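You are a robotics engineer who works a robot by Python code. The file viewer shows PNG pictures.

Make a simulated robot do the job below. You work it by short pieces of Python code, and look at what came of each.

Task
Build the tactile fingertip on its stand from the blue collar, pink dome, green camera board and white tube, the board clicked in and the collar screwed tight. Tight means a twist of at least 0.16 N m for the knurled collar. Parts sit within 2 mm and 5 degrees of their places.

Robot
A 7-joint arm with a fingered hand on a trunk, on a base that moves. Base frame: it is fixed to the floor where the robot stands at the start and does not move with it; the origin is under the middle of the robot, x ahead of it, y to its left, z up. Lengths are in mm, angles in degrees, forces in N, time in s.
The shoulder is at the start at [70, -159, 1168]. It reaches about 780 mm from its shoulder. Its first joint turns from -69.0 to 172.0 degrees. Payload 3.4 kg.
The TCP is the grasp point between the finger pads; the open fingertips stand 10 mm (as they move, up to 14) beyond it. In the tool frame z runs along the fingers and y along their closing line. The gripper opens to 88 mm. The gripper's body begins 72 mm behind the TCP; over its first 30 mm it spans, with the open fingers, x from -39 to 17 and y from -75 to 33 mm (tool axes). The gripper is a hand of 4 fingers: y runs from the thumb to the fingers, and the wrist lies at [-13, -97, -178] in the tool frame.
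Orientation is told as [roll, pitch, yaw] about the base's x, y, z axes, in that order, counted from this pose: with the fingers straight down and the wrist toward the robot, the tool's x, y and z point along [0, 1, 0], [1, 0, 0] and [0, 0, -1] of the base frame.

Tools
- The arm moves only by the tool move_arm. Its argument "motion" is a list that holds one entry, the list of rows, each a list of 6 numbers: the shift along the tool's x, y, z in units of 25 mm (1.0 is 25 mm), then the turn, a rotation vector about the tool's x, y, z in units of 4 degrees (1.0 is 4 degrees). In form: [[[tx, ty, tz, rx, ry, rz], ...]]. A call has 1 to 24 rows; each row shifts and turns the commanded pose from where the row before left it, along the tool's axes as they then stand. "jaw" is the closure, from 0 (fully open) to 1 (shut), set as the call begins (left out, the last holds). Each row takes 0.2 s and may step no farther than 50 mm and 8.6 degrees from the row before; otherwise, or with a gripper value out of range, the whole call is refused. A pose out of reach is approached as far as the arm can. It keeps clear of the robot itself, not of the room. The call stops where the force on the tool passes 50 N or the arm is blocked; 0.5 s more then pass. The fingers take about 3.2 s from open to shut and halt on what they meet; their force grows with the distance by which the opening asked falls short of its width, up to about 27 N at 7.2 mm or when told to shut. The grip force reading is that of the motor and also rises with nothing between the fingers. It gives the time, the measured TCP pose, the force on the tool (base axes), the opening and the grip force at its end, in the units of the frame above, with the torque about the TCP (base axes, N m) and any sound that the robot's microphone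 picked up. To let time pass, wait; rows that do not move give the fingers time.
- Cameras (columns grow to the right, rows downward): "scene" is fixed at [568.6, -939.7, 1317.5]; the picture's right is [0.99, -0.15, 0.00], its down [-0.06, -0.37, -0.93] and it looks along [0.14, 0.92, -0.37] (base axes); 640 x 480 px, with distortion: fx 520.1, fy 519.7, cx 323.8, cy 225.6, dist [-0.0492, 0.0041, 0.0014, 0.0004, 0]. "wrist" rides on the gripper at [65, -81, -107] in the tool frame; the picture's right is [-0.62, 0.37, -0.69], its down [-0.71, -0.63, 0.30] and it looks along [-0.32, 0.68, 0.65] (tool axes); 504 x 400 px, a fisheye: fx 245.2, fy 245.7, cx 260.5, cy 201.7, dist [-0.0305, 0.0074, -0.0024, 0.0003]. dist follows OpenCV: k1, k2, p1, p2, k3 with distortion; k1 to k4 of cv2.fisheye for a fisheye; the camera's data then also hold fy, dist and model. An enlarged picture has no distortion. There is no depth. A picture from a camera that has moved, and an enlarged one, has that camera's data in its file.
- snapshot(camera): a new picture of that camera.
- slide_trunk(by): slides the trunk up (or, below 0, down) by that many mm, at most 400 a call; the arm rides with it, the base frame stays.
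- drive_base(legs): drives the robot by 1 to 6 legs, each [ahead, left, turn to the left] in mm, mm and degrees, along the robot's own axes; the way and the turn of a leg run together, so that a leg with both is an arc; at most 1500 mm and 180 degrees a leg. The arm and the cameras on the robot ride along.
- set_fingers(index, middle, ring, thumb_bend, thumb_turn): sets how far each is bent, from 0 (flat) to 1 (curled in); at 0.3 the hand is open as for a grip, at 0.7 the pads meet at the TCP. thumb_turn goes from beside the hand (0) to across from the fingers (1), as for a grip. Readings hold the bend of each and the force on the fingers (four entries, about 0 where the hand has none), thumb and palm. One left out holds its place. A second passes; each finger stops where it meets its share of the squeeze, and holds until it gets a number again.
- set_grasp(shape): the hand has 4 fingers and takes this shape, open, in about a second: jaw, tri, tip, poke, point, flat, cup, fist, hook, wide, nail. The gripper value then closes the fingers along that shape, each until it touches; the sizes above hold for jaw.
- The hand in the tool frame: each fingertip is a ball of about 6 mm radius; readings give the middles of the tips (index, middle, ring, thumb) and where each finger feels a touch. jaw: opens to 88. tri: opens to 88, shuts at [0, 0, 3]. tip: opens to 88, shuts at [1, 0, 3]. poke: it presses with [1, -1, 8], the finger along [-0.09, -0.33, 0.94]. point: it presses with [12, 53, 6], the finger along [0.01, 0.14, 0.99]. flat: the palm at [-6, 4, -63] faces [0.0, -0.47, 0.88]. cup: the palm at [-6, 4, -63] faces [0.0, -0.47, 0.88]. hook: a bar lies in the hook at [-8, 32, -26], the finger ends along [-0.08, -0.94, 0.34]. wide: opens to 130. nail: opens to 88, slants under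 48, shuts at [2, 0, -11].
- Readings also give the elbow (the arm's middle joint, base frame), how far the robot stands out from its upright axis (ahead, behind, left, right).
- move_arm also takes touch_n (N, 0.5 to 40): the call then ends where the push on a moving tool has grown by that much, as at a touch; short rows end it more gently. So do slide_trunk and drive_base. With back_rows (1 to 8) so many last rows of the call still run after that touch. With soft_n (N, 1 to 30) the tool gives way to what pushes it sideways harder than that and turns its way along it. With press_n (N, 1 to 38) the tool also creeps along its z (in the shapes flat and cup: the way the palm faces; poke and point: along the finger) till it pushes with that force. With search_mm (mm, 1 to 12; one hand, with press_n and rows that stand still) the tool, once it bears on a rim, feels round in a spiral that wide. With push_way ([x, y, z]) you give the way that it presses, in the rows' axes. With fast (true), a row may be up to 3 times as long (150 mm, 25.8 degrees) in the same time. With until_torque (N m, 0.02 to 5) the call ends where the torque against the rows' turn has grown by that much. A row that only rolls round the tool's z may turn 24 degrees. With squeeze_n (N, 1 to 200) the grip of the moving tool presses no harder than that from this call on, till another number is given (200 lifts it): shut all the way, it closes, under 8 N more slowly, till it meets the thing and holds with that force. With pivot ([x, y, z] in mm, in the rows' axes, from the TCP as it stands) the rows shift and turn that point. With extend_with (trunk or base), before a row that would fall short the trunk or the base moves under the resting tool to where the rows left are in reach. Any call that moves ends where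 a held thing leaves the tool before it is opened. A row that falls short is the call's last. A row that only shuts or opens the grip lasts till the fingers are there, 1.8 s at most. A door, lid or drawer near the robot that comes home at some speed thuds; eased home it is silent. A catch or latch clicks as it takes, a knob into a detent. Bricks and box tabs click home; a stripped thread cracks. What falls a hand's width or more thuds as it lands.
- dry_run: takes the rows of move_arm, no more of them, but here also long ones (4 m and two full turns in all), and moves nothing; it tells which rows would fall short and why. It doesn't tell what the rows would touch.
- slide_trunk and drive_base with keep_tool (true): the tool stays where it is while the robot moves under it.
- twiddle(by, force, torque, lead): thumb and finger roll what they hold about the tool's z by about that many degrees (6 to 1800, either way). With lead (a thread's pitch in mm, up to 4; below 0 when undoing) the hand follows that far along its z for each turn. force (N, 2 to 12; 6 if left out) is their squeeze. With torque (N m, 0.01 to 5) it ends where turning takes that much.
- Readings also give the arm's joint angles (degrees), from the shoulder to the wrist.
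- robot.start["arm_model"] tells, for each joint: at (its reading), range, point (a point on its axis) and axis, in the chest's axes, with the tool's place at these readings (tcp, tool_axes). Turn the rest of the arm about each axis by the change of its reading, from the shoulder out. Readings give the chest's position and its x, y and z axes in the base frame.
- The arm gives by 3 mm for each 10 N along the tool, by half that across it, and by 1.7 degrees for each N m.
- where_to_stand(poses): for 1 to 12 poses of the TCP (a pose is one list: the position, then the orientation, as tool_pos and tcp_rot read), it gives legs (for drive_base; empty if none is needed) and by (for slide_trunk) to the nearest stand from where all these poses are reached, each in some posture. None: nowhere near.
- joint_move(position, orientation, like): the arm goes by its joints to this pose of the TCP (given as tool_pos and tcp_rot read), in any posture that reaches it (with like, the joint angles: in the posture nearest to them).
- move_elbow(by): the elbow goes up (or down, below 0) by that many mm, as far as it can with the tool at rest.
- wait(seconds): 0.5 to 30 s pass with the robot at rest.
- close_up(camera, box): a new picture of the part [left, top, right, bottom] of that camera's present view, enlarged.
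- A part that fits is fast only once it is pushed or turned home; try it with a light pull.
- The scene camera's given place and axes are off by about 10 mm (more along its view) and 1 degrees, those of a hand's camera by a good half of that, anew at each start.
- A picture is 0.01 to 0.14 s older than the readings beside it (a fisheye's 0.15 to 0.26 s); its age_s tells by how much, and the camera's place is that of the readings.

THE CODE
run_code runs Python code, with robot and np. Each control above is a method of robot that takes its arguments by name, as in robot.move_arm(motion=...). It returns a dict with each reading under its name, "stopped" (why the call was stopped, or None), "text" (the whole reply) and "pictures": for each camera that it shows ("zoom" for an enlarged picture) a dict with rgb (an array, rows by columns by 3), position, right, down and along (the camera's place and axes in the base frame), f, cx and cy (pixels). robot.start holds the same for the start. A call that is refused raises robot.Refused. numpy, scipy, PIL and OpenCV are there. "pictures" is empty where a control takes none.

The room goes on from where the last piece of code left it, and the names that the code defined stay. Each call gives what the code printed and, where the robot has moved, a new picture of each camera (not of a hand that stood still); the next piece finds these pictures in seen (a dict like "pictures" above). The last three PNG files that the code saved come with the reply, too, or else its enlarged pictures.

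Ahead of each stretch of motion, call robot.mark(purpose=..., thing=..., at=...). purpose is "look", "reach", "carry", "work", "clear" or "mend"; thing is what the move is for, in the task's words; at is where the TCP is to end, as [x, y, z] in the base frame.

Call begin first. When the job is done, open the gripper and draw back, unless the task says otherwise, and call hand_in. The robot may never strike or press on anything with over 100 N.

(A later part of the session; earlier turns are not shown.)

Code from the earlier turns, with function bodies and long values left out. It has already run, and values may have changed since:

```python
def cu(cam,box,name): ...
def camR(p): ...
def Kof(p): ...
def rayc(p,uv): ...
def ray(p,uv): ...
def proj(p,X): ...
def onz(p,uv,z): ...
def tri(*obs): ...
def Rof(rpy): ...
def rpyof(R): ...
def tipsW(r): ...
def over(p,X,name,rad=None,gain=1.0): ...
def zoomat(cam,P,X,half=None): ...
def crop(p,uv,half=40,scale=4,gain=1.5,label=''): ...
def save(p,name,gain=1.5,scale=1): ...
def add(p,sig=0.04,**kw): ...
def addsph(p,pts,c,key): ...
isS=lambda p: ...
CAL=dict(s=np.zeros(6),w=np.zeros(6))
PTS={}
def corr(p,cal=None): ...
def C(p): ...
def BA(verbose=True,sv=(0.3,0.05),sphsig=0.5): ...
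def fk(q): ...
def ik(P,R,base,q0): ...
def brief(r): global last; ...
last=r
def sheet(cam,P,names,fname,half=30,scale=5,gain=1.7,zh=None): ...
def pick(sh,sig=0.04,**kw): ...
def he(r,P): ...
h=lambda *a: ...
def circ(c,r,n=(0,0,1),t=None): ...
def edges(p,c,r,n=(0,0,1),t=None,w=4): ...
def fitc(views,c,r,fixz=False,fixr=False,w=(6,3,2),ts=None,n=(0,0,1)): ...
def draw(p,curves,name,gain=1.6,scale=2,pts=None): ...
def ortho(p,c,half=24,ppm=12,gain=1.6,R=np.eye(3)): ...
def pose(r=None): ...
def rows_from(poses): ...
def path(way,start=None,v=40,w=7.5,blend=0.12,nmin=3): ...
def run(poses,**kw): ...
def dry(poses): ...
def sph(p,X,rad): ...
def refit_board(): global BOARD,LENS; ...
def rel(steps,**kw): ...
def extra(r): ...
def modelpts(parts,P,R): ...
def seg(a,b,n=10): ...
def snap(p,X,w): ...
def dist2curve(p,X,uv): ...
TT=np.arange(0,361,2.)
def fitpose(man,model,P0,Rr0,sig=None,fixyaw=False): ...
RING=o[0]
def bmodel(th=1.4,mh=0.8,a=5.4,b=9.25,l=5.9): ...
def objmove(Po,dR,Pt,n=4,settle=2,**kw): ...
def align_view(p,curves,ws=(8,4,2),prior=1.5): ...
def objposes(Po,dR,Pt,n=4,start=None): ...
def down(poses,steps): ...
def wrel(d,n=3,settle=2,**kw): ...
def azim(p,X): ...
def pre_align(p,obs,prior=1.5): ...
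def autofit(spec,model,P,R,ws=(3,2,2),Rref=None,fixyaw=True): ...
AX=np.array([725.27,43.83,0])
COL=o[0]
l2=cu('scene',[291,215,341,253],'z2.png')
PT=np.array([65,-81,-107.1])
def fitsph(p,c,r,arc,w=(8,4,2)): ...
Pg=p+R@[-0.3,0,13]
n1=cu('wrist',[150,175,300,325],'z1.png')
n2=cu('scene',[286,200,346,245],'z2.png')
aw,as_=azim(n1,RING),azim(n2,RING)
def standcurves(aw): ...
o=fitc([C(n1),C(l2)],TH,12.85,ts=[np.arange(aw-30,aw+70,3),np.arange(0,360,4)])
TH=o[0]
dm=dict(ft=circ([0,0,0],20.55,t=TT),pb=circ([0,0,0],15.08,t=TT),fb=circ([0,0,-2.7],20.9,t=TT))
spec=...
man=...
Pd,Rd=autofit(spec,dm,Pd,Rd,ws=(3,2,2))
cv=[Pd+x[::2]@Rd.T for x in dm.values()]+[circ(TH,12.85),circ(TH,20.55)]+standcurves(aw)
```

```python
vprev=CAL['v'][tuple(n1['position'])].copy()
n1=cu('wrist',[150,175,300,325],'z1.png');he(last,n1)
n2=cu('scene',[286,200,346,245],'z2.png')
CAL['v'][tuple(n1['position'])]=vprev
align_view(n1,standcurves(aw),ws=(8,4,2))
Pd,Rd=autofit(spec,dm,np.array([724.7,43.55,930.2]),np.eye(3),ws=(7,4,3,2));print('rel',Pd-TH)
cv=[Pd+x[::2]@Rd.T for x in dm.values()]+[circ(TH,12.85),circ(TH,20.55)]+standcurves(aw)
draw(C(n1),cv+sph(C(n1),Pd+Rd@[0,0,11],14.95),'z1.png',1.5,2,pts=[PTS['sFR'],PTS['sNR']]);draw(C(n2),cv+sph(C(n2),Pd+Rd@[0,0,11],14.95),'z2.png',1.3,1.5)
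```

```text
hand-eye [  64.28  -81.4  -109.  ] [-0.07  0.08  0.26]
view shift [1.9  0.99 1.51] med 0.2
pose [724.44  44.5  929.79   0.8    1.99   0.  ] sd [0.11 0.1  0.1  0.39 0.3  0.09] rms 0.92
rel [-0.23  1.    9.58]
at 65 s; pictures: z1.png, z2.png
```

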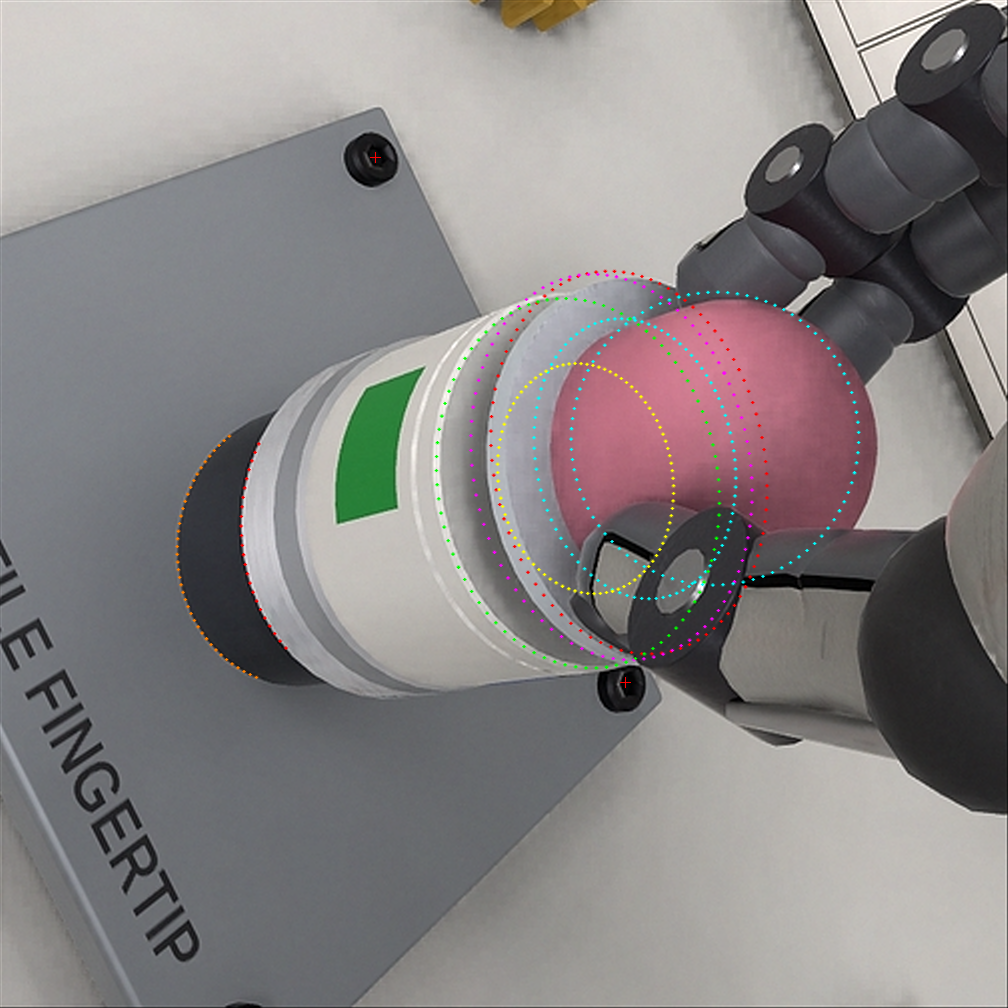

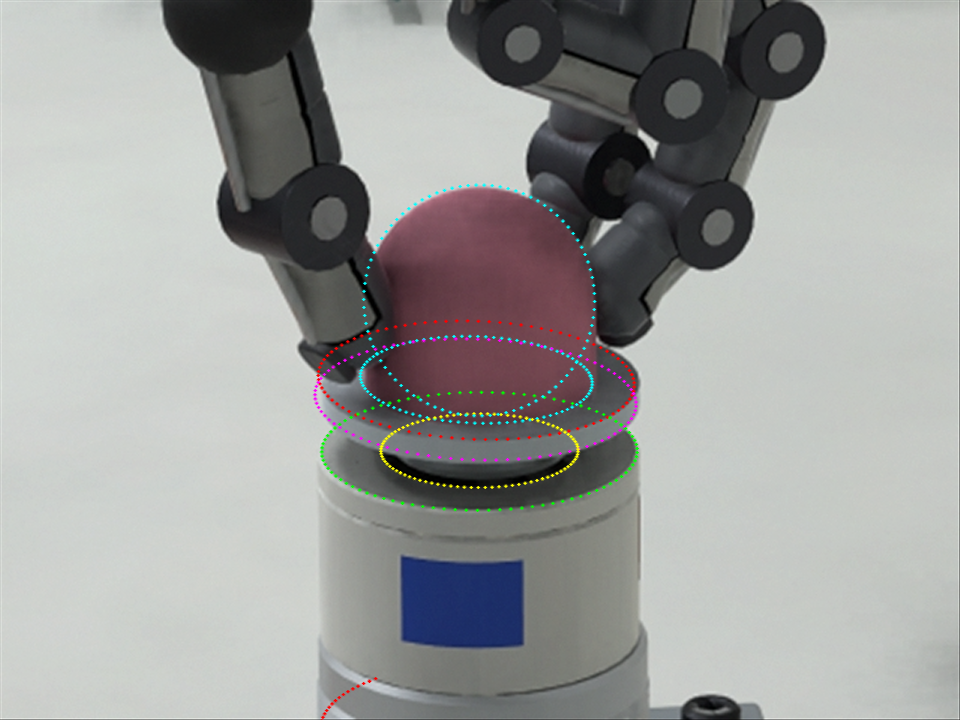

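```python
k=2/1.5
man=[(n1,'ft',[(670,284),(625,278),(590,285)]),(n1,'fb',[(505,365),(487,440),(491,510),(515,575),(560,630),(610,658)]),(n1,'pb',[(567,378),(552,430),(555,490),(574,540)]),
     (n2,'ft',k*np.array([(622,358),(637,380),(600,418),(480,439),(380,425)])),(n2,'fb',k*np.array([(480,460),(380,447),(590,444)])),(n2,'pb',k*np.array([(480,423)]))]
Pd,Rd=fitpose(man,dm,Pd,np.eye(3),fixyaw=True)
Pd,Rd=autofit(spec,dm,Pd,Rd,ws=(2,2));print('rel',Pd-TH)
cv=[Pd+x[::2]@Rd.T for x in dm.values()]+[circ(TH,12.85),circ(TH,20.55)]+standcurves(aw)
draw(C(n1),cv+sph(C(n1),Pd+Rd@[0,0,11],14.95),'z1.png',1.5,1.5,pts=[PTS['sFR'],PTS['sNR']])
```

```text
pose [724.71  43.06 931.09   3.19   0.76  -0.  ] sd [0.31 0.21 0.22 0.94 1.06 0.13] rms 1.3
pose [724.98  43.2  930.77   2.37   0.26  -0.  ] sd [0.1  0.11 0.1  0.43 0.3  0.1 ] rms 0.95
rel [ 0.3  -0.31 10.57]
at 65 s; pictures: z1.png
```

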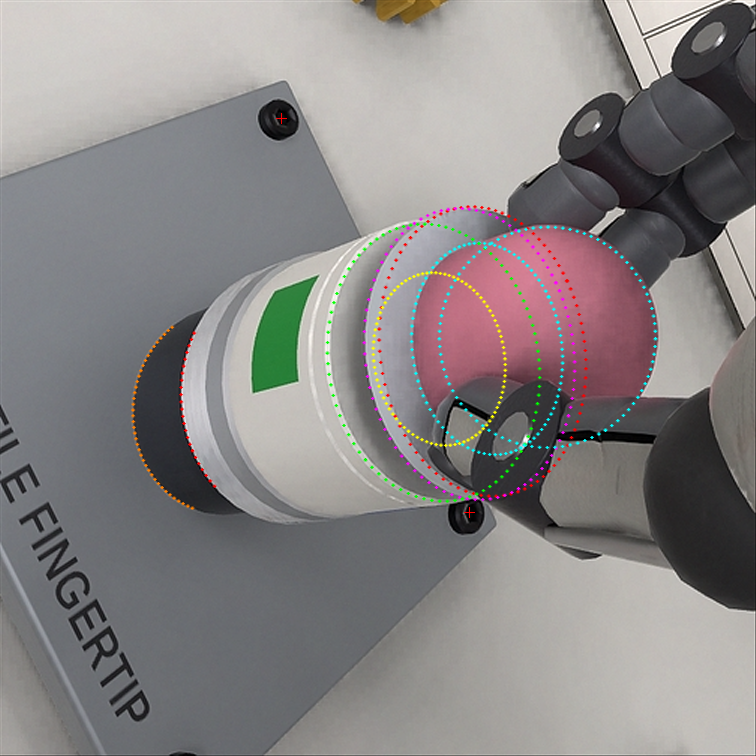

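```python
PP=down(objposes(Pd-[0,0,6],[-1.0,0,0],Pd+[0,0.1,-7.5],n=1),[1.0]*9)
r=run(PP,touch_n=3); extra(r)
n1=cu('wrist',[150,175,300,325],'z1.png');save(n1,'z1.png',1.5,1.5)
n2=cu('scene',[286,200,346,245],'z2.png')
draw(C(n2),[TH+[0,0,3]+x[::2] for x in dm.values()],'z2.png',1.3,2)
```

```text
{'stopped': "stopped in row 10: the force on the tool changed by as much as was asked; the commanded pose now lies on the row's line, as far along as the tool got", 'clock': 67.8, 'tool_pos': [723.2, 44.0, 936.5], 'tcp_rot': [-2.5, -0.6, 19.9], 'ft_force': [-0.3, 0.2, 0.9], 'torque': [0.0, 0.01, -0.01], 'finger_gap': 20.9, 'finger_force': 7.5, 'joint angles': [128.6, -10.2, 46.3, 105.0, 70.6, 38.1, -73.0], 'robot x, y, heading': [280.3, -100.8, -0.6], 'chest position': [276.7, -98.7, 1168.5]}
bend: [0.63, 0.61, 1.0, 0.59, 1.0]
finger forces: [3.9, 3.8, 0.0, 0.0, 7.0, 0.1]
fingertips: [[7.8, 14.0, 2.6], [-8.3, 15.6, 3.4], [-21.0, -4.3, -54.6], [0.8, -17.9, 1.5]]
touch: [[6.3, 10.3, 3.6], [-6.7, 12.1, 4.4], -, [1.0, -13.9, 2.5]]
joints allow a turn about the tool's z of: [30.0, -40.0]
stopped in row 10: the force on the tool changed by as much as was asked; the commanded pose now lies on the row's line, as far along as the tool got
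at 68 s; pictures: scene, wrist, z1.png, z2.png
```

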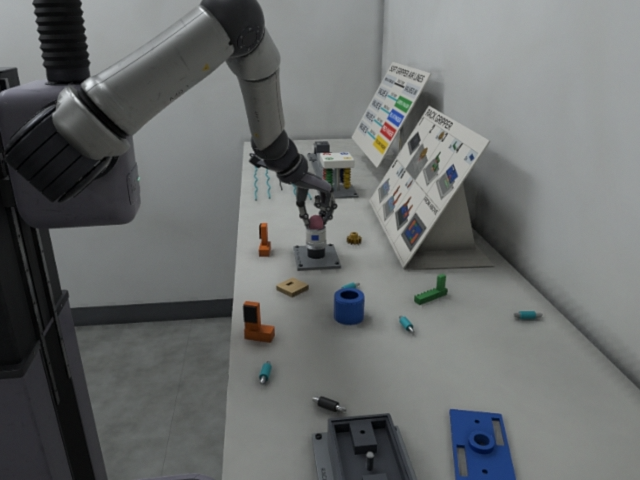

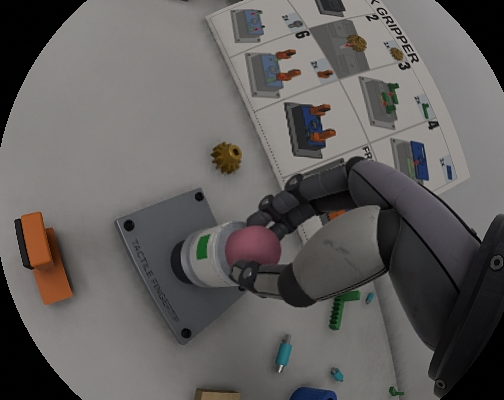

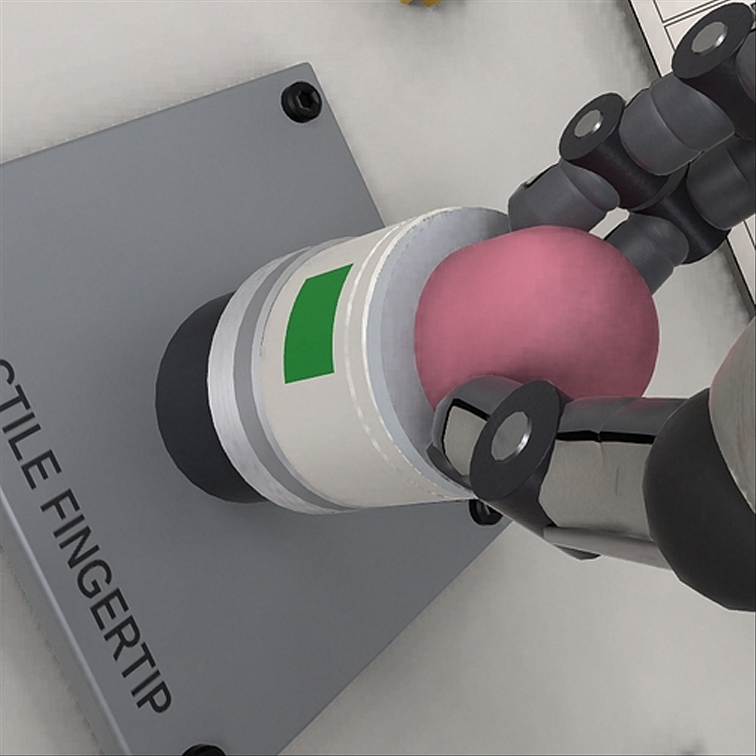

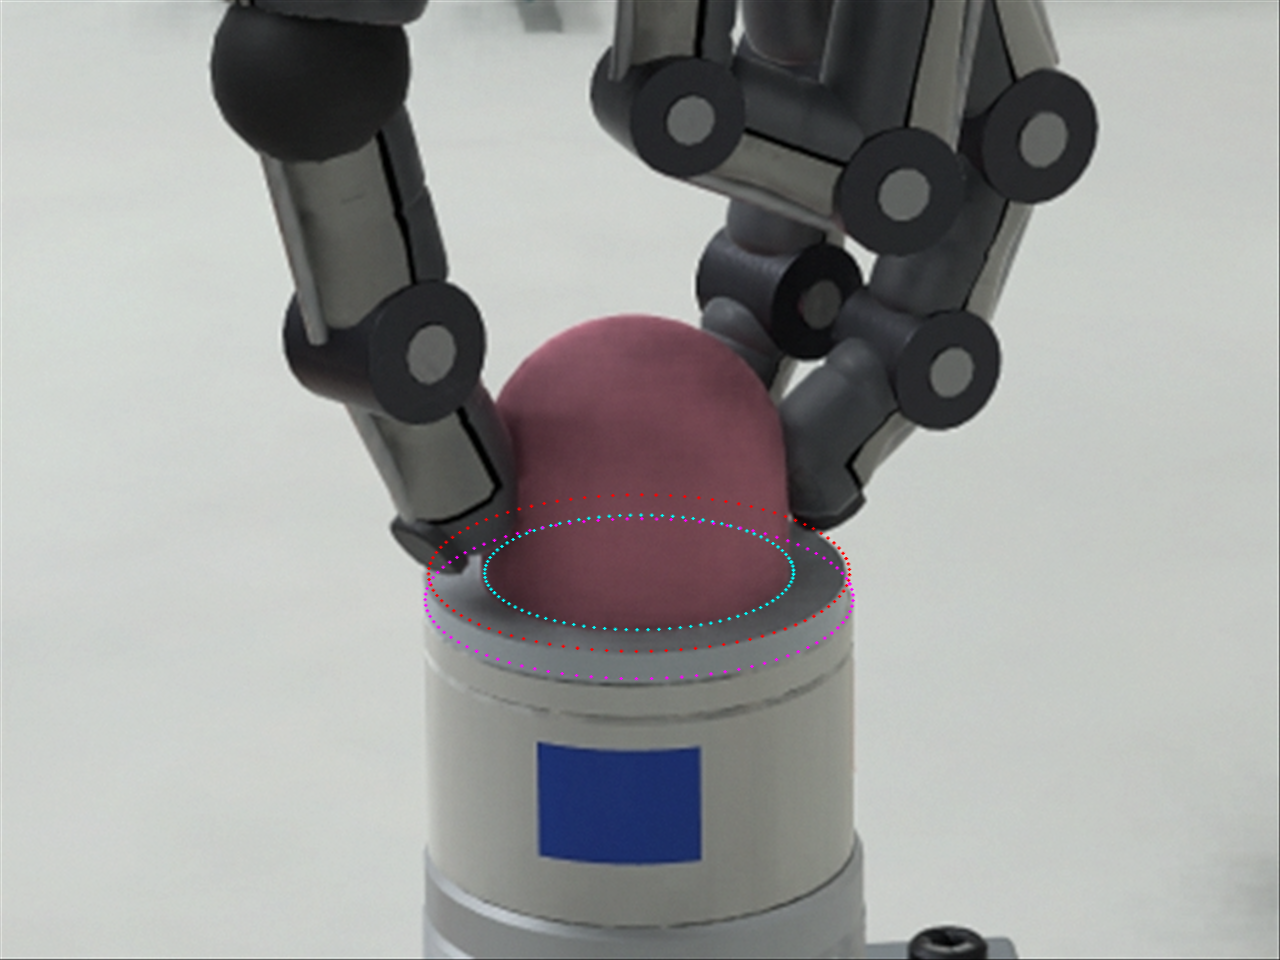

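```python
p,R=pose()
def dryway(way,start=None):
    poses=[start or pose()]+[(np.array(a,float),Rof([0,0,y])) for a,y in way]
    print(robot.dry_run(motion=[rows_from(poses)])['text'].split('fingertips')[0])
for y0,y1 in ((80,120),(90,135),(60,100)):
    print(y0,y1)
    dryway([(p+[0,0,50],20),([742,-197,960],y0),([742,-197,883],y0),([742,-197,1000],y0),([725,44,1000],y1),([725,44,920],y1)]+[([725,44,920],y) for y in np.arange(y1-20,-75,-20)])
print(robot.where_to_stand(poses=[[725,44,918,0,0,y] for y in (140,100,60,20,-20,-60)]+[[742,-197,883,0,0,90]])['text'])
```

```text
80 120
every row is in reach

90 135
every row is in reach

60 100
every row is in reach

legs: [[75.0, 75.0, 0.0]]
by: 0.0
at 68 s; pictures: scene, wrist
```

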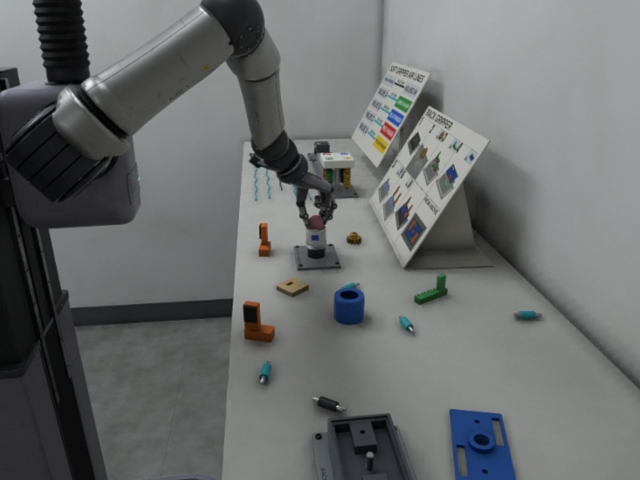

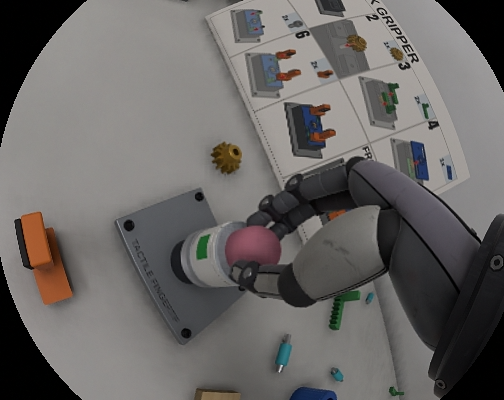

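```python
p,R=pose()
robot.mark(purpose='clear',thing='pink dome',at=[float(p[0]),float(p[1]),990])
r=rel([[0,0,0]],jaw=0.5)
p,R=pose()
robot.mark(purpose='reach',thing='blue collar',at=[742.3,-196.8,886])
PP=path([(p+[0,0,65],[0,0,22]),([742.3,-196.8,975],[0,0,98]),([742.3,-196.8,918],[0,0,110])],v=32)
r=run(PP+[PP[-1]]*2,jaw=0.22); extra(r)
```

```text
{'stopped': None, 'clock': 69.2, 'tool_pos': [723.5, 43.8, 936.0], 'tcp_rot': [-2.5, -0.6, 19.9], 'ft_force': [0.5, -0.9, -0.2], 'torque': [0.02, 0.01, 0.01], 'finger_gap': 42.7, 'finger_force': 0.1, 'joint angles': [128.5, -10.2, 46.2, 104.9, 70.6, 38.1, -73.1], 'robot x, y, heading': [280.3, -100.8, -0.6], 'chest position': [276.5, -98.8, 1168.5]}
{'stopped': None, 'clock': 72.0, 'tool_pos': [731.9, -85.1, 987.8], 'tcp_rot': [-0.1, 0.1, 62.6], 'ft_force': [-0.3, 1.0, -0.5], 'torque': [0.0, 0.0, -0.01], 'finger_gap': 69.3, 'finger_force': 0.0, 'joint angles': [100.6, 43.4, 77.4, 113.1, 90.4, 45.6, -172.6], 'robot x, y, heading': [280.3, -100.8, -0.6], 'chest position': [276.5, -99.0, 1167.7]}
bend: [0.39, 0.39, 0.95, 0.38, 0.99]
finger forces: [0.0, 0.1, 0.0, 0.1, 0.1, 0.0]
fingertips: [[7.8, 40.5, 1.9], [-8.5, 39.9, 3.1], [-21.7, -5.9, -46.7], [0.2, -40.9, 3.0]]
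out of reach, approached as far as the arm can: row 10 (row 10: joint 7 at its end (1 is at the shoulder); short by 25.0 mm and 8.0 degrees)
joints allow a turn about the tool's z of: [360.0, 0.0]
at 72 s; pictures: scene, wrist
```

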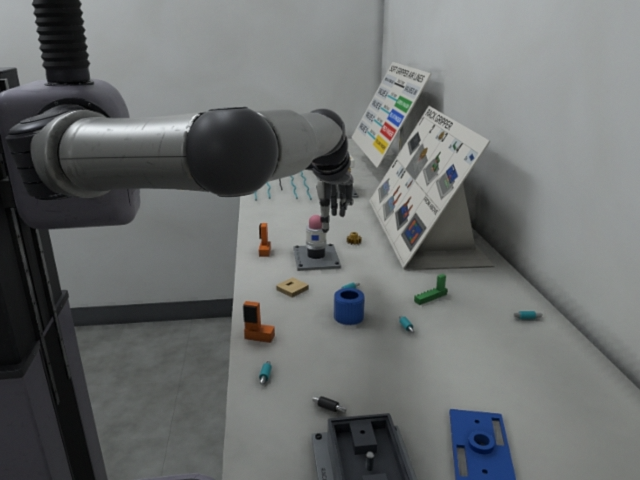

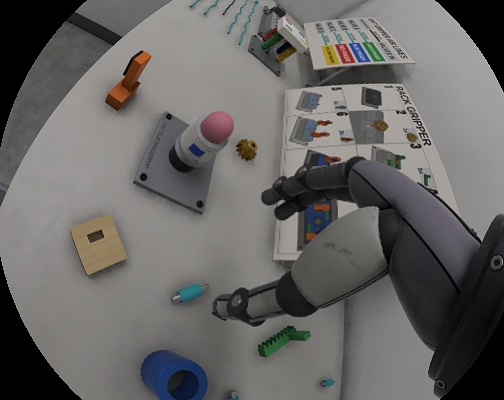

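```python
o1=cu('wrist',[150,175,300,325],'z1.png');he(last,o1)
draw(C(o1),[circ(COL,15.72),circ(COL,25)],'z1.png',1.5,2)
o2=cu('scene',[286,205,346,250],'z2.png')
draw(C(o2),[TH+[0,0,3]+x[::2] for x in dm.values()],'z2.png',1.3,1.5)
o3=cu('scene',[300,250,400,325],'z3.png')
draw(C(o3),[circ(COL,15.72)]+sph(C(o3),tipsW(last)[[0,1,3]],6),'z3.png',1.3,1.5)
```

```text
hand-eye [  63.85  -80.69 -107.07] [-0.05  0.03 -0.02]
at 72 s; pictures: z1.png, z2.png, z3.png
```

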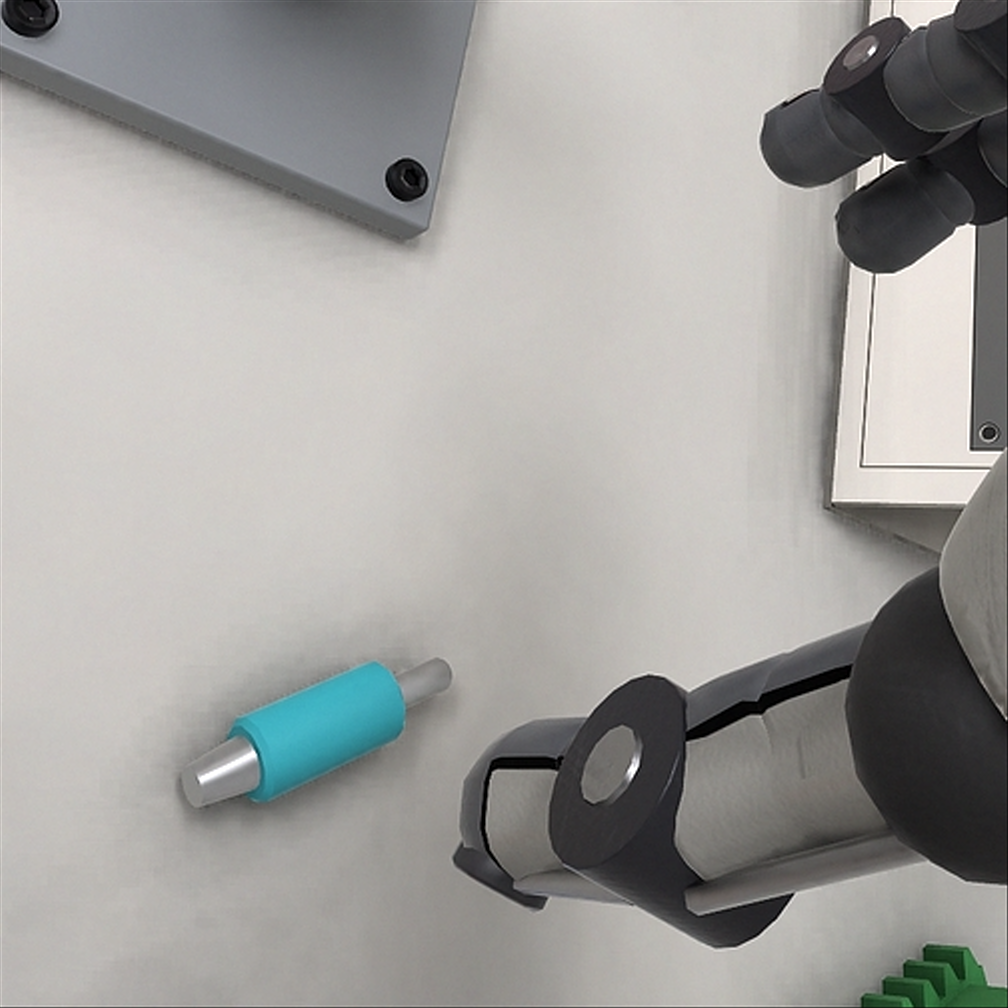

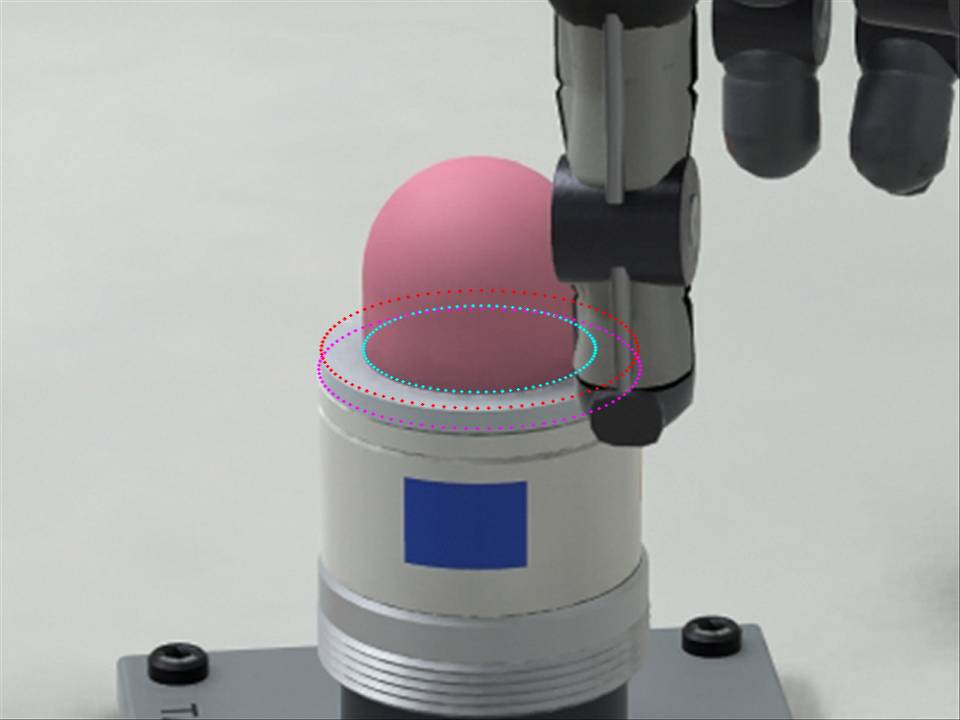

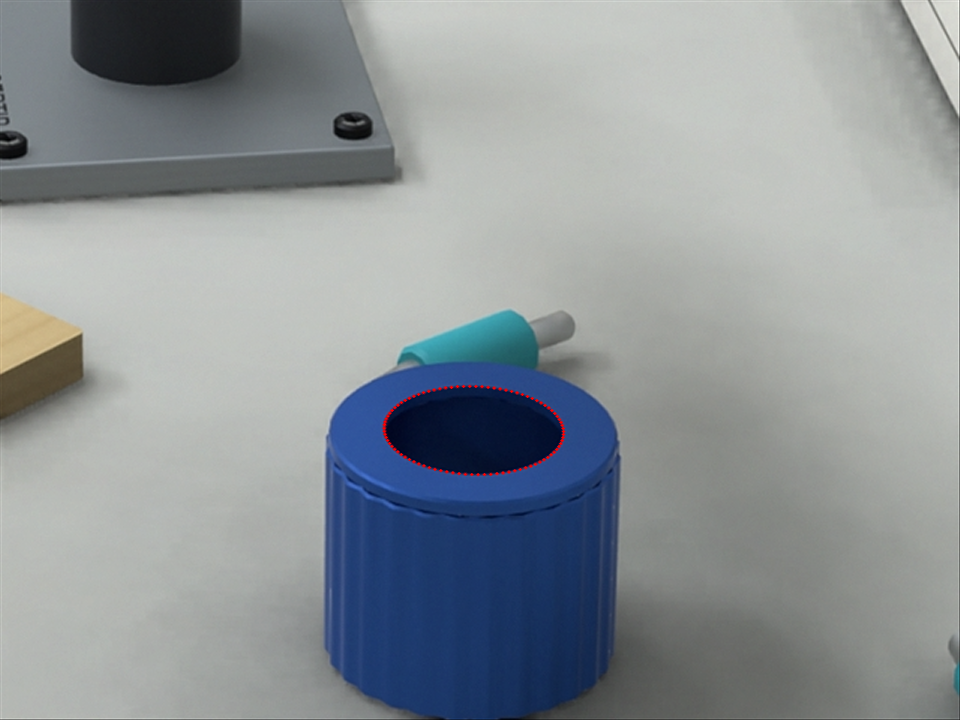

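```python
p,R=pose()
def drytxt(poses): return robot.dry_run(motion=[rows_from(poses)])['text'].split('fingertips')[0].strip()
for y0 in (40,25,10):
    PP=path([([742.3,-196.8,960],[0,0,y0+3]),([742.3,-196.8,918],[0,0,y0])],v=30)
    print(y0,len(PP)-1,drytxt(PP))
    print('   cw',drytxt(PP+[(PP[-1][0],Rof([0,0,y])) for y in np.arange(y0-30,-250,-30)]))
    print('   ccw',drytxt(PP+[(PP[-1][0],Rof([0,0,y])) for y in np.arange(y0+15,140,15)]))
```

```text
40 9 every row is in reach
   cw every row is in reach
   ccw would fall short: row 10, 11, 12, 13, 14, 15 (row 10: joint 7 at its end (1 is at the shoulder); short by 0.0 mm and 4.0 degrees; another posture of the arm reaches the last pose; with extend_with the robot looks for a place from which the rows are in reach)
25 10 every row is in reach
   cw every row is in reach
   ccw would fall short: row 12, 13, 14, 15, 16, 17 (row 12: joint 7 at its end (1 is at the shoulder); short by 0.0 mm and 4.0 degrees; another posture of the arm reaches the last pose; with extend_with the robot looks for a place from which the rows are in reach)
10 12 every row is in reach
   cw every row is in reach
   ccw would fall short: row 15, 16, 17, 18, 19, 20 (row 15: joint 7 at its end (1 is at the shoulder); short by 1.0 mm and 4.0 degrees; another posture of the arm reaches the last pose; with extend_with the robot looks for a place from which the rows are in reach)
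at 72 s; pictures: scene, wrist
```

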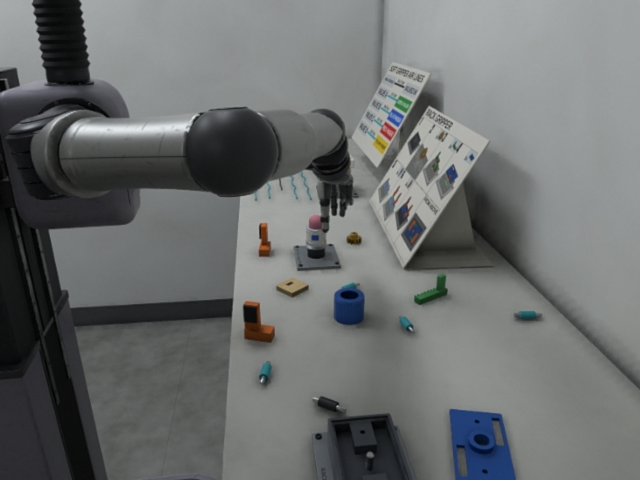

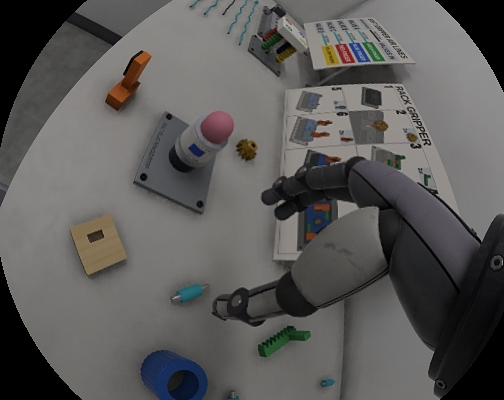

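```python
robot.mark(purpose='reach',thing='blue collar',at=[742.3,-196.8,886])
PP=path([([742.3,-196.8,960],[0,0,28]),([742.3,-196.8,915],[0,0,25])],v=30)
r=run(PP+[PP[-1]]*2); extra(r)
```

```text
{'stopped': None, 'clock': 74.5, 'tool_pos': [743.2, -196.4, 916.6], 'tcp_rot': [0.1, -0.2, 24.9], 'ft_force': [-0.8, -0.3, 0.1], 'torque': [0.02, -0.01, -0.03], 'finger_gap': 69.3, 'finger_force': 0.0, 'joint angles': [96.1, 59.2, 68.5, 123.1, 53.3, 48.3, -126.2], 'robot x, y, heading': [280.3, -100.8, -0.6], 'chest position': [277.0, -99.9, 1167.0]}
mean force: [-0.06, -0.17, 0.04]
bend: [0.39, 0.39, 0.95, 0.38, 0.99]
finger forces: [0.1, 0.0, 0.1, 0.0, 0.1, 0.1]
fingertips: [[7.8, 40.5, 1.9], [-8.5, 39.9, 3.1], [-21.7, -5.9, -46.7], [0.2, -40.9, 3.0]]
joints allow a turn about the tool's z of: [320.0, -20.0]
at 75 s; pictures: scene, wrist
```

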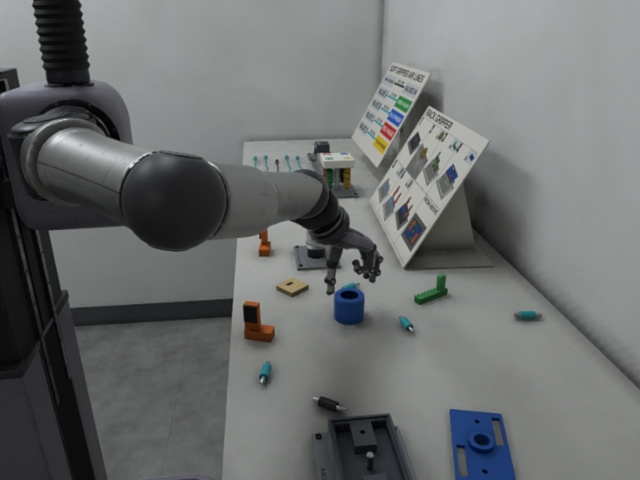

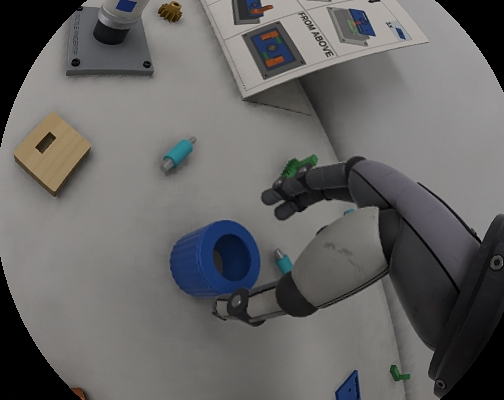

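```python
o1=cu('wrist',[150,175,300,325],'z1.png');he(last,o1)
a=fitc([C(o1)],COL,15.72,fixr=True,fixz=True,w=(14,8,4));a=fitc([C(o1)],a[0],15.72,fixr=True,w=(4,2));print(a)
p,R=pose(); pc=o1['position']-R@PT; print('in tool',R.T@(a[0]-pc),R.T@(COL-p))
draw(C(o1),[circ(a[0],15.72),circ(a[0],25),circ(a[0]-[0,0,43],25.8)],'z1.png',1.5,2)
o3=cu('scene',[300,250,400,325],'z3.png')
draw(C(o3),[circ(COL,15.72)]+sph(C(o3),tipsW(last)[[0,1,3]],6),'z3.png',1.3,1.5)
```

```text
hand-eye [  64.59  -82.07 -108.17] [-0.17  0.21  0.01]
(array([ 739.92, -198.09,  894.29]), 15.72, 0.005)
in tool [ 0.22 -2.69 23.37] [-0.08 -1.04 23.04]
at 75 s; pictures: z1.png, z3.png
```

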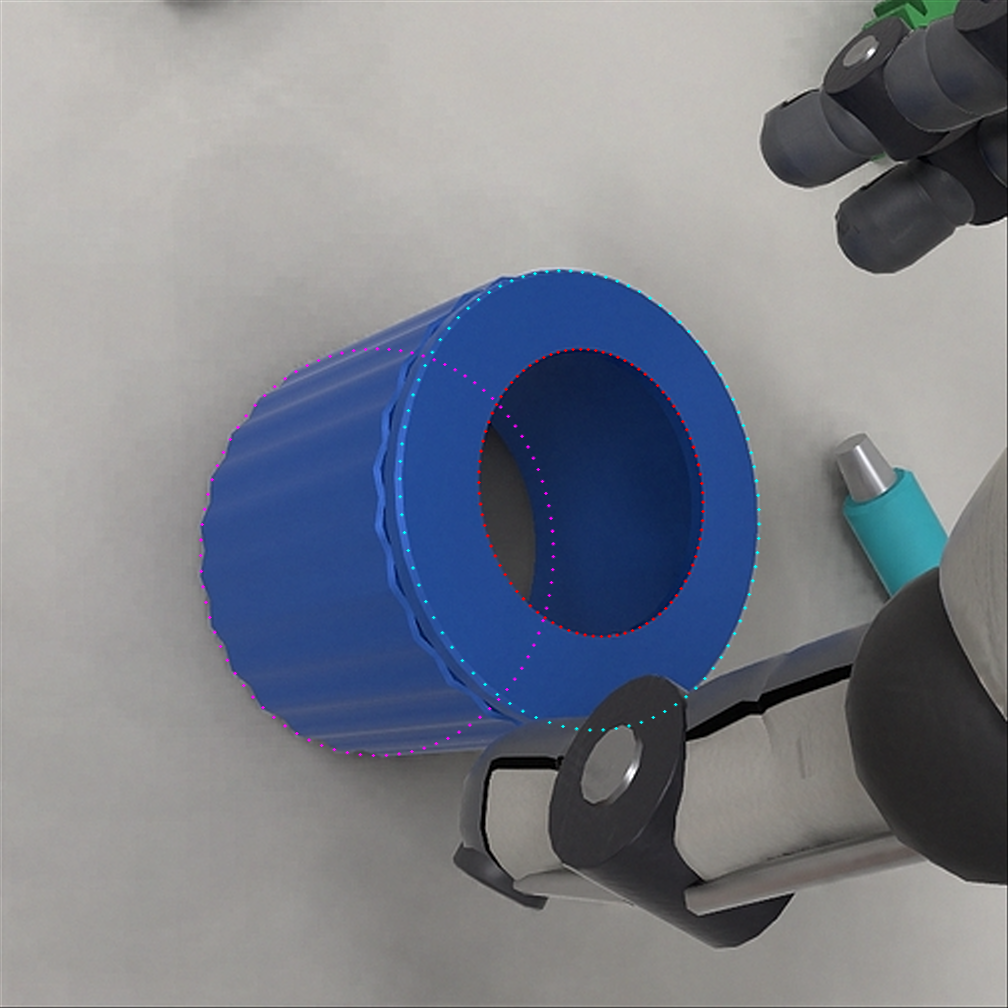

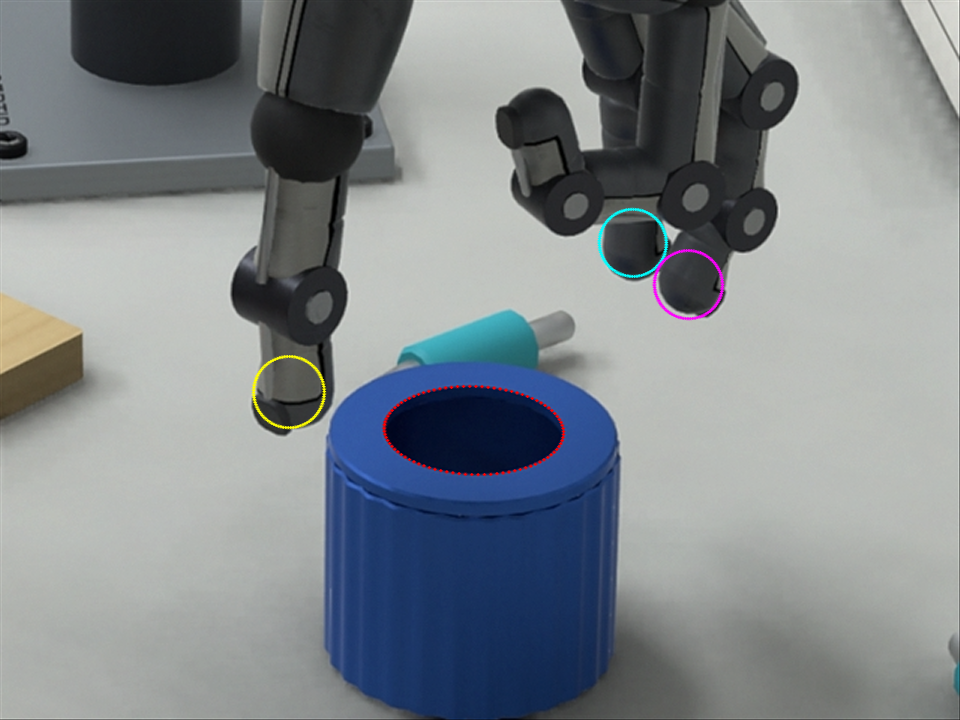

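```python
r=rel([[0,-0.7,4],[0.1,-0.7,10],[0,-0.1,9],[0,0,5.5],[0,0,2.5]])
r=rel([[0,0,0]],jaw=1,squeeze_n=12); extra(r)
o1=cu('wrist',[160,170,320,330],'z1.png');save(o1,'z1.png',1.5,1.5)
o3=cu('scene',[300,255,400,330],'z3.png')
draw(C(o3),[circ(COL,15.72),circ(COL-[0,0,43],25.8)],'z3.png',1.3,1.5)
```

```text
{'stopped': None, 'clock': 75.9, 'tool_pos': [740.8, -197.7, 884.2], 'tcp_rot': [0.1, -0.2, 25.0], 'ft_force': [-0.2, -0.4, -0.5], 'torque': [0.03, 0.02, -0.01], 'finger_gap': 69.3, 'finger_force': 0.0, 'joint angles': [92.4, 58.2, 66.5, 121.6, 47.0, 45.5, -122.9], 'robot x, y, heading': [280.3, -100.8, -0.6], 'chest position': [277.1, -100.0, 1167.0]}
{'stopped': None, 'clock': 77.7, 'tool_pos': [740.7, -197.6, 884.1], 'tcp_rot': [0.1, -0.1, 25.0], 'ft_force': [0.9, -0.3, -0.4], 'torque': [0.0, -0.01, -0.01], 'finger_gap': 44.3, 'finger_force': 12.0, 'joint angles': [92.4, 58.2, 66.5, 121.6, 47.0, 45.5, -122.9], 'robot x, y, heading': [280.3, -100.8, -0.6], 'chest position': [277.1, -99.9, 1167.0]}
mean force: [0.03, 0.02, 0.13]
bend: [0.51, 0.51, 0.98, 0.49, 1.0]
finger forces: [5.6, 5.8, 0.0, 0.0, 11.0, 0.0]
fingertips: [[7.2, 27.1, 3.7], [-7.8, 27.2, 3.2], [-20.8, -6.0, -50.6], [0.2, -31.5, 2.8]]
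touch: [[6.4, 23.3, 4.0], [-6.9, 23.4, 2.9], -, [-0.2, -26.0, 1.9]]
joints allow a turn about the tool's z of: [330.0, -20.0]
at 78 s; pictures: scene, wrist, z1.png, z3.png
```

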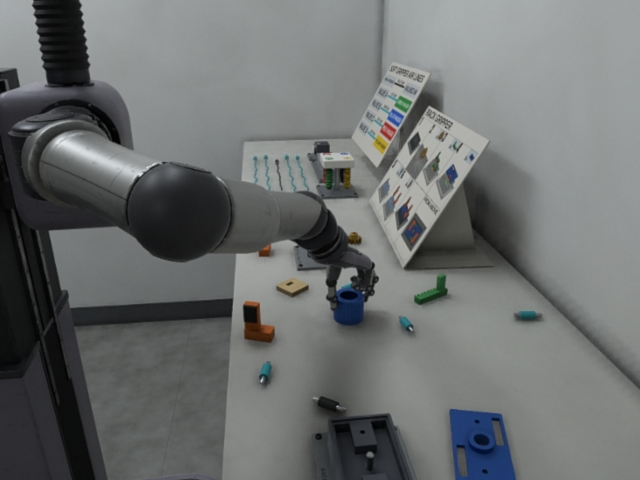

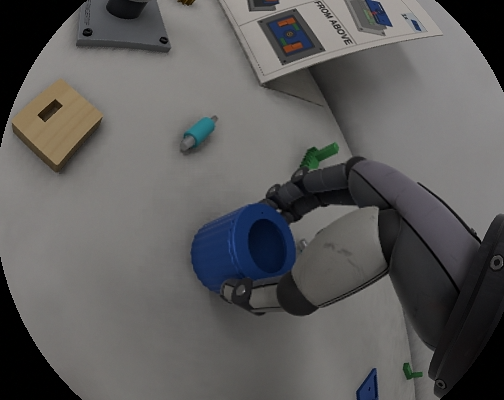

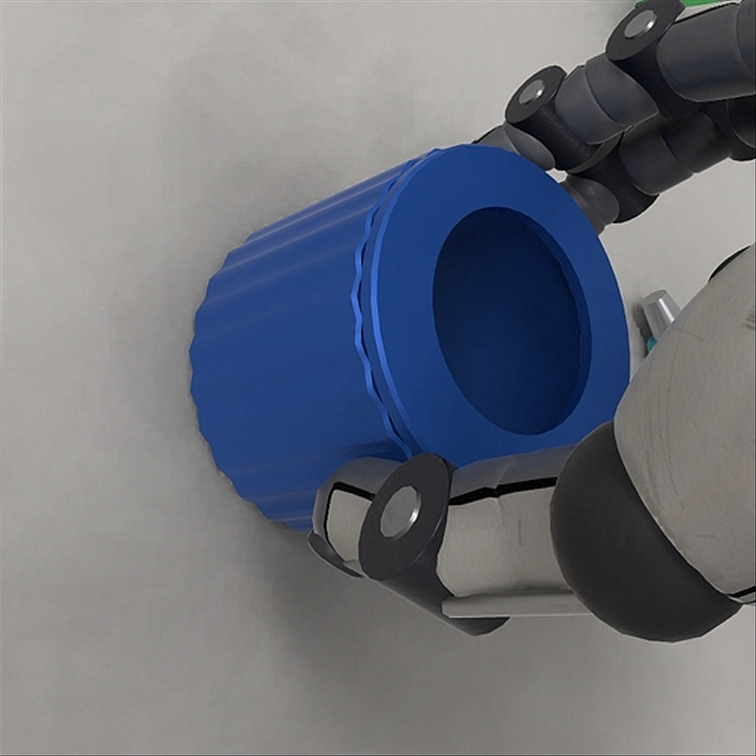

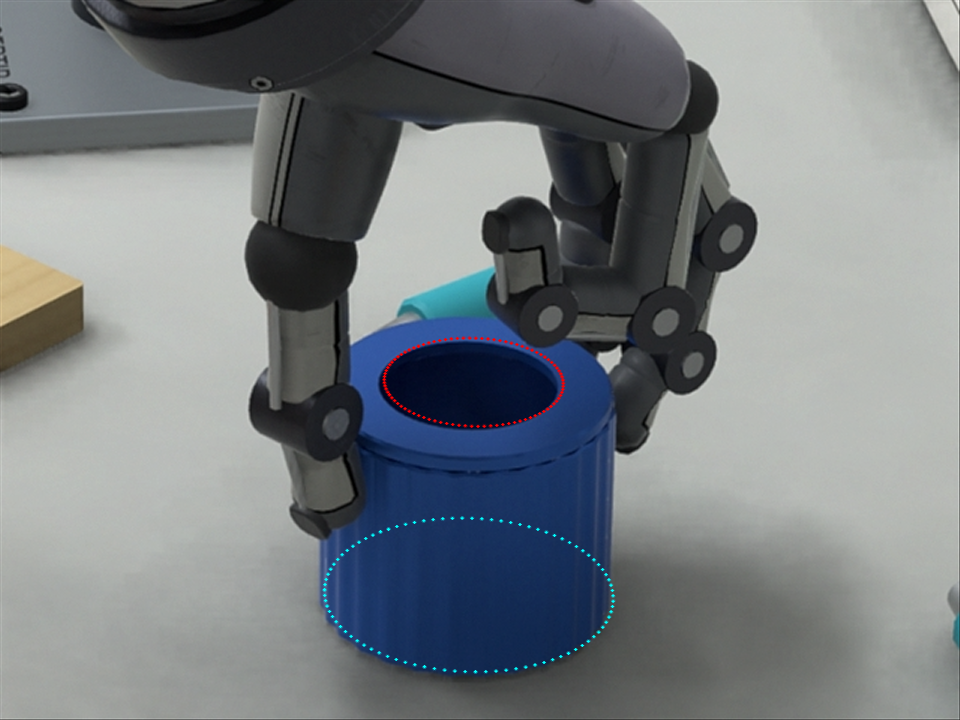

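```python
p,R=pose()
PP=path([(p+[0,0,122],[0.1,-0.1,22])],v=30)
t=drytxt(PP);print(t)
if t.startswith('every'):
    robot.mark(purpose='carry',thing='blue collar',at=[725.8,44.2,921])
    r=run(PP); extra(r)
    if r['tool_pos'][2]>1000:
        d=np.array([725.8,44.2])-np.array(r['tool_pos'][:2]); a=np.radians(-0.6)
        r=robot.drive_base(legs=[[float(d[0]*np.cos(a)+d[1]*np.sin(a)),float(-d[0]*np.sin(a)+d[1]*np.cos(a)),0]]); brief(r); extra(r)
```

```text
every row is in reach
{'stopped': None, 'clock': 80.4, 'tool_pos': [742.5, -197.0, 1007.2], 'tcp_rot': [0.0, -0.1, 22.2], 'ft_force': [0.5, -0.3, -0.4], 'torque': [-0.01, -0.01, 0.0], 'finger_gap': 43.0, 'finger_force': 12.2, 'joint angles': [107.5, 60.5, 74.0, 125.8, 68.7, 58.0, -129.6], 'robot x, y, heading': [280.3, -100.8, -0.6], 'chest position': [277.8, -101.1, 1168.0]}
bend: [0.51, 0.51, 1.0, 0.52, 1.0]
finger forces: [5.7, 6.1, 0.1, 0.0, 11.5, 0.1]
fingertips: [[7.2, 27.1, 3.7], [-7.8, 27.2, 3.2], [-21.5, -3.4, -55.5], [-1.4, -30.9, 2.5]]
touch: [[5.7, 23.4, 4.0], [-7.2, 23.4, 3.0], -, [-1.1, -26.7, 1.6]]
joints allow a turn about the tool's z of: [350.0, -20.0]
{'stopped': None, 'clock': 82.0, 'tool_pos': [723.3, 51.3, 1006.8], 'tcp_rot': [-0.2, -0.1, 22.5], 'ft_force': [-0.6, 1.9, -1.3], 'torque': [-0.06, -0.01, 0.0], 'finger_gap': 43.0, 'finger_force': 12.0, 'joint angles': [107.4, 60.6, 73.9, 125.9, 68.6, 58.0, -129.6], 'robot x, y, heading': [259.5, 142.2, -0.3], 'chest position': [257.8, 146.0, 1169.5]}
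bend: [0.51, 0.51, 1.0, 0.52, 1.0]
finger forces: [5.6, 6.1, 0.0, 0.1, 11.5, 0.0]
fingertips: [[7.2, 27.1, 3.7], [-7.8, 27.2, 3.2], [-21.5, -3.4, -55.5], [-1.4, -30.9, 2.5]]
touch: [[6.0, 23.0, 3.8], [-7.5, 24.1, 2.2], -, [-1.0, -26.8, 2.3]]
at 82 s; pictures: scene, wrist
```

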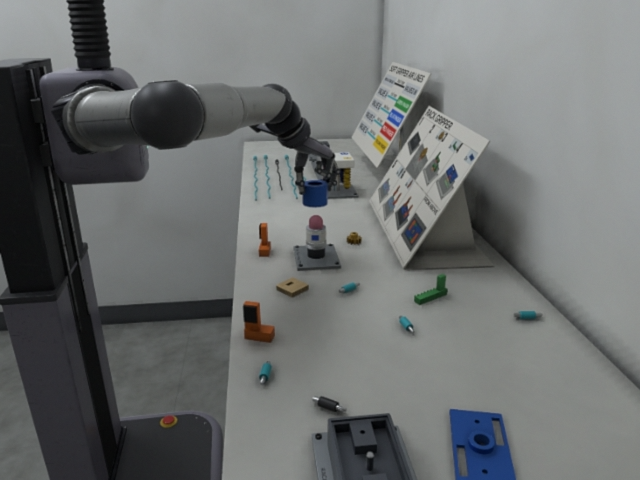

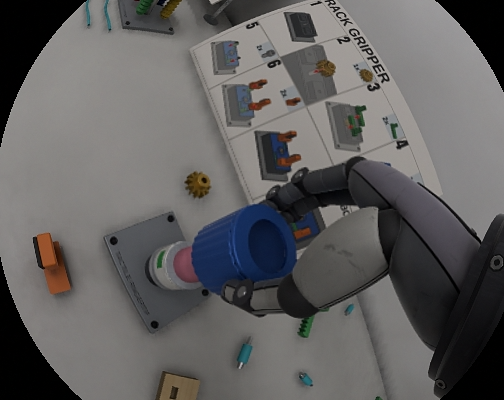

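```python
p,R=pose(); Pg=p+R@[0,-1.2,34]
cm=dict(hole=circ([0,0,43],15.72,t=TT),top=circ([0,0,43],25,t=TT),bot=circ([0,0,0.2],25.6,t=TT))
q1=cu('wrist',[130,160,320,350],'z1.png');he(last,q1)
q2=cu('scene',[266,172,366,247],'z2.png')
aw,as_=azim(q1,RING),azim(q2,RING)
cv=[Pg+x[::2] for x in cm.values()]+[circ(TH+[0,0,3],20.55)]+standcurves(aw)
draw(C(q1),cv,'z1.png',1.5,pts=[PTS[k] for k in ('sFR','sNR','sNL','sFL')]);draw(C(q2),cv,'z2.png',1.3)
```

```text
hand-eye [  65.16  -80.69 -107.17] [-0.09  0.11  0.09]
at 82 s; pictures: z1.png, z2.png
```

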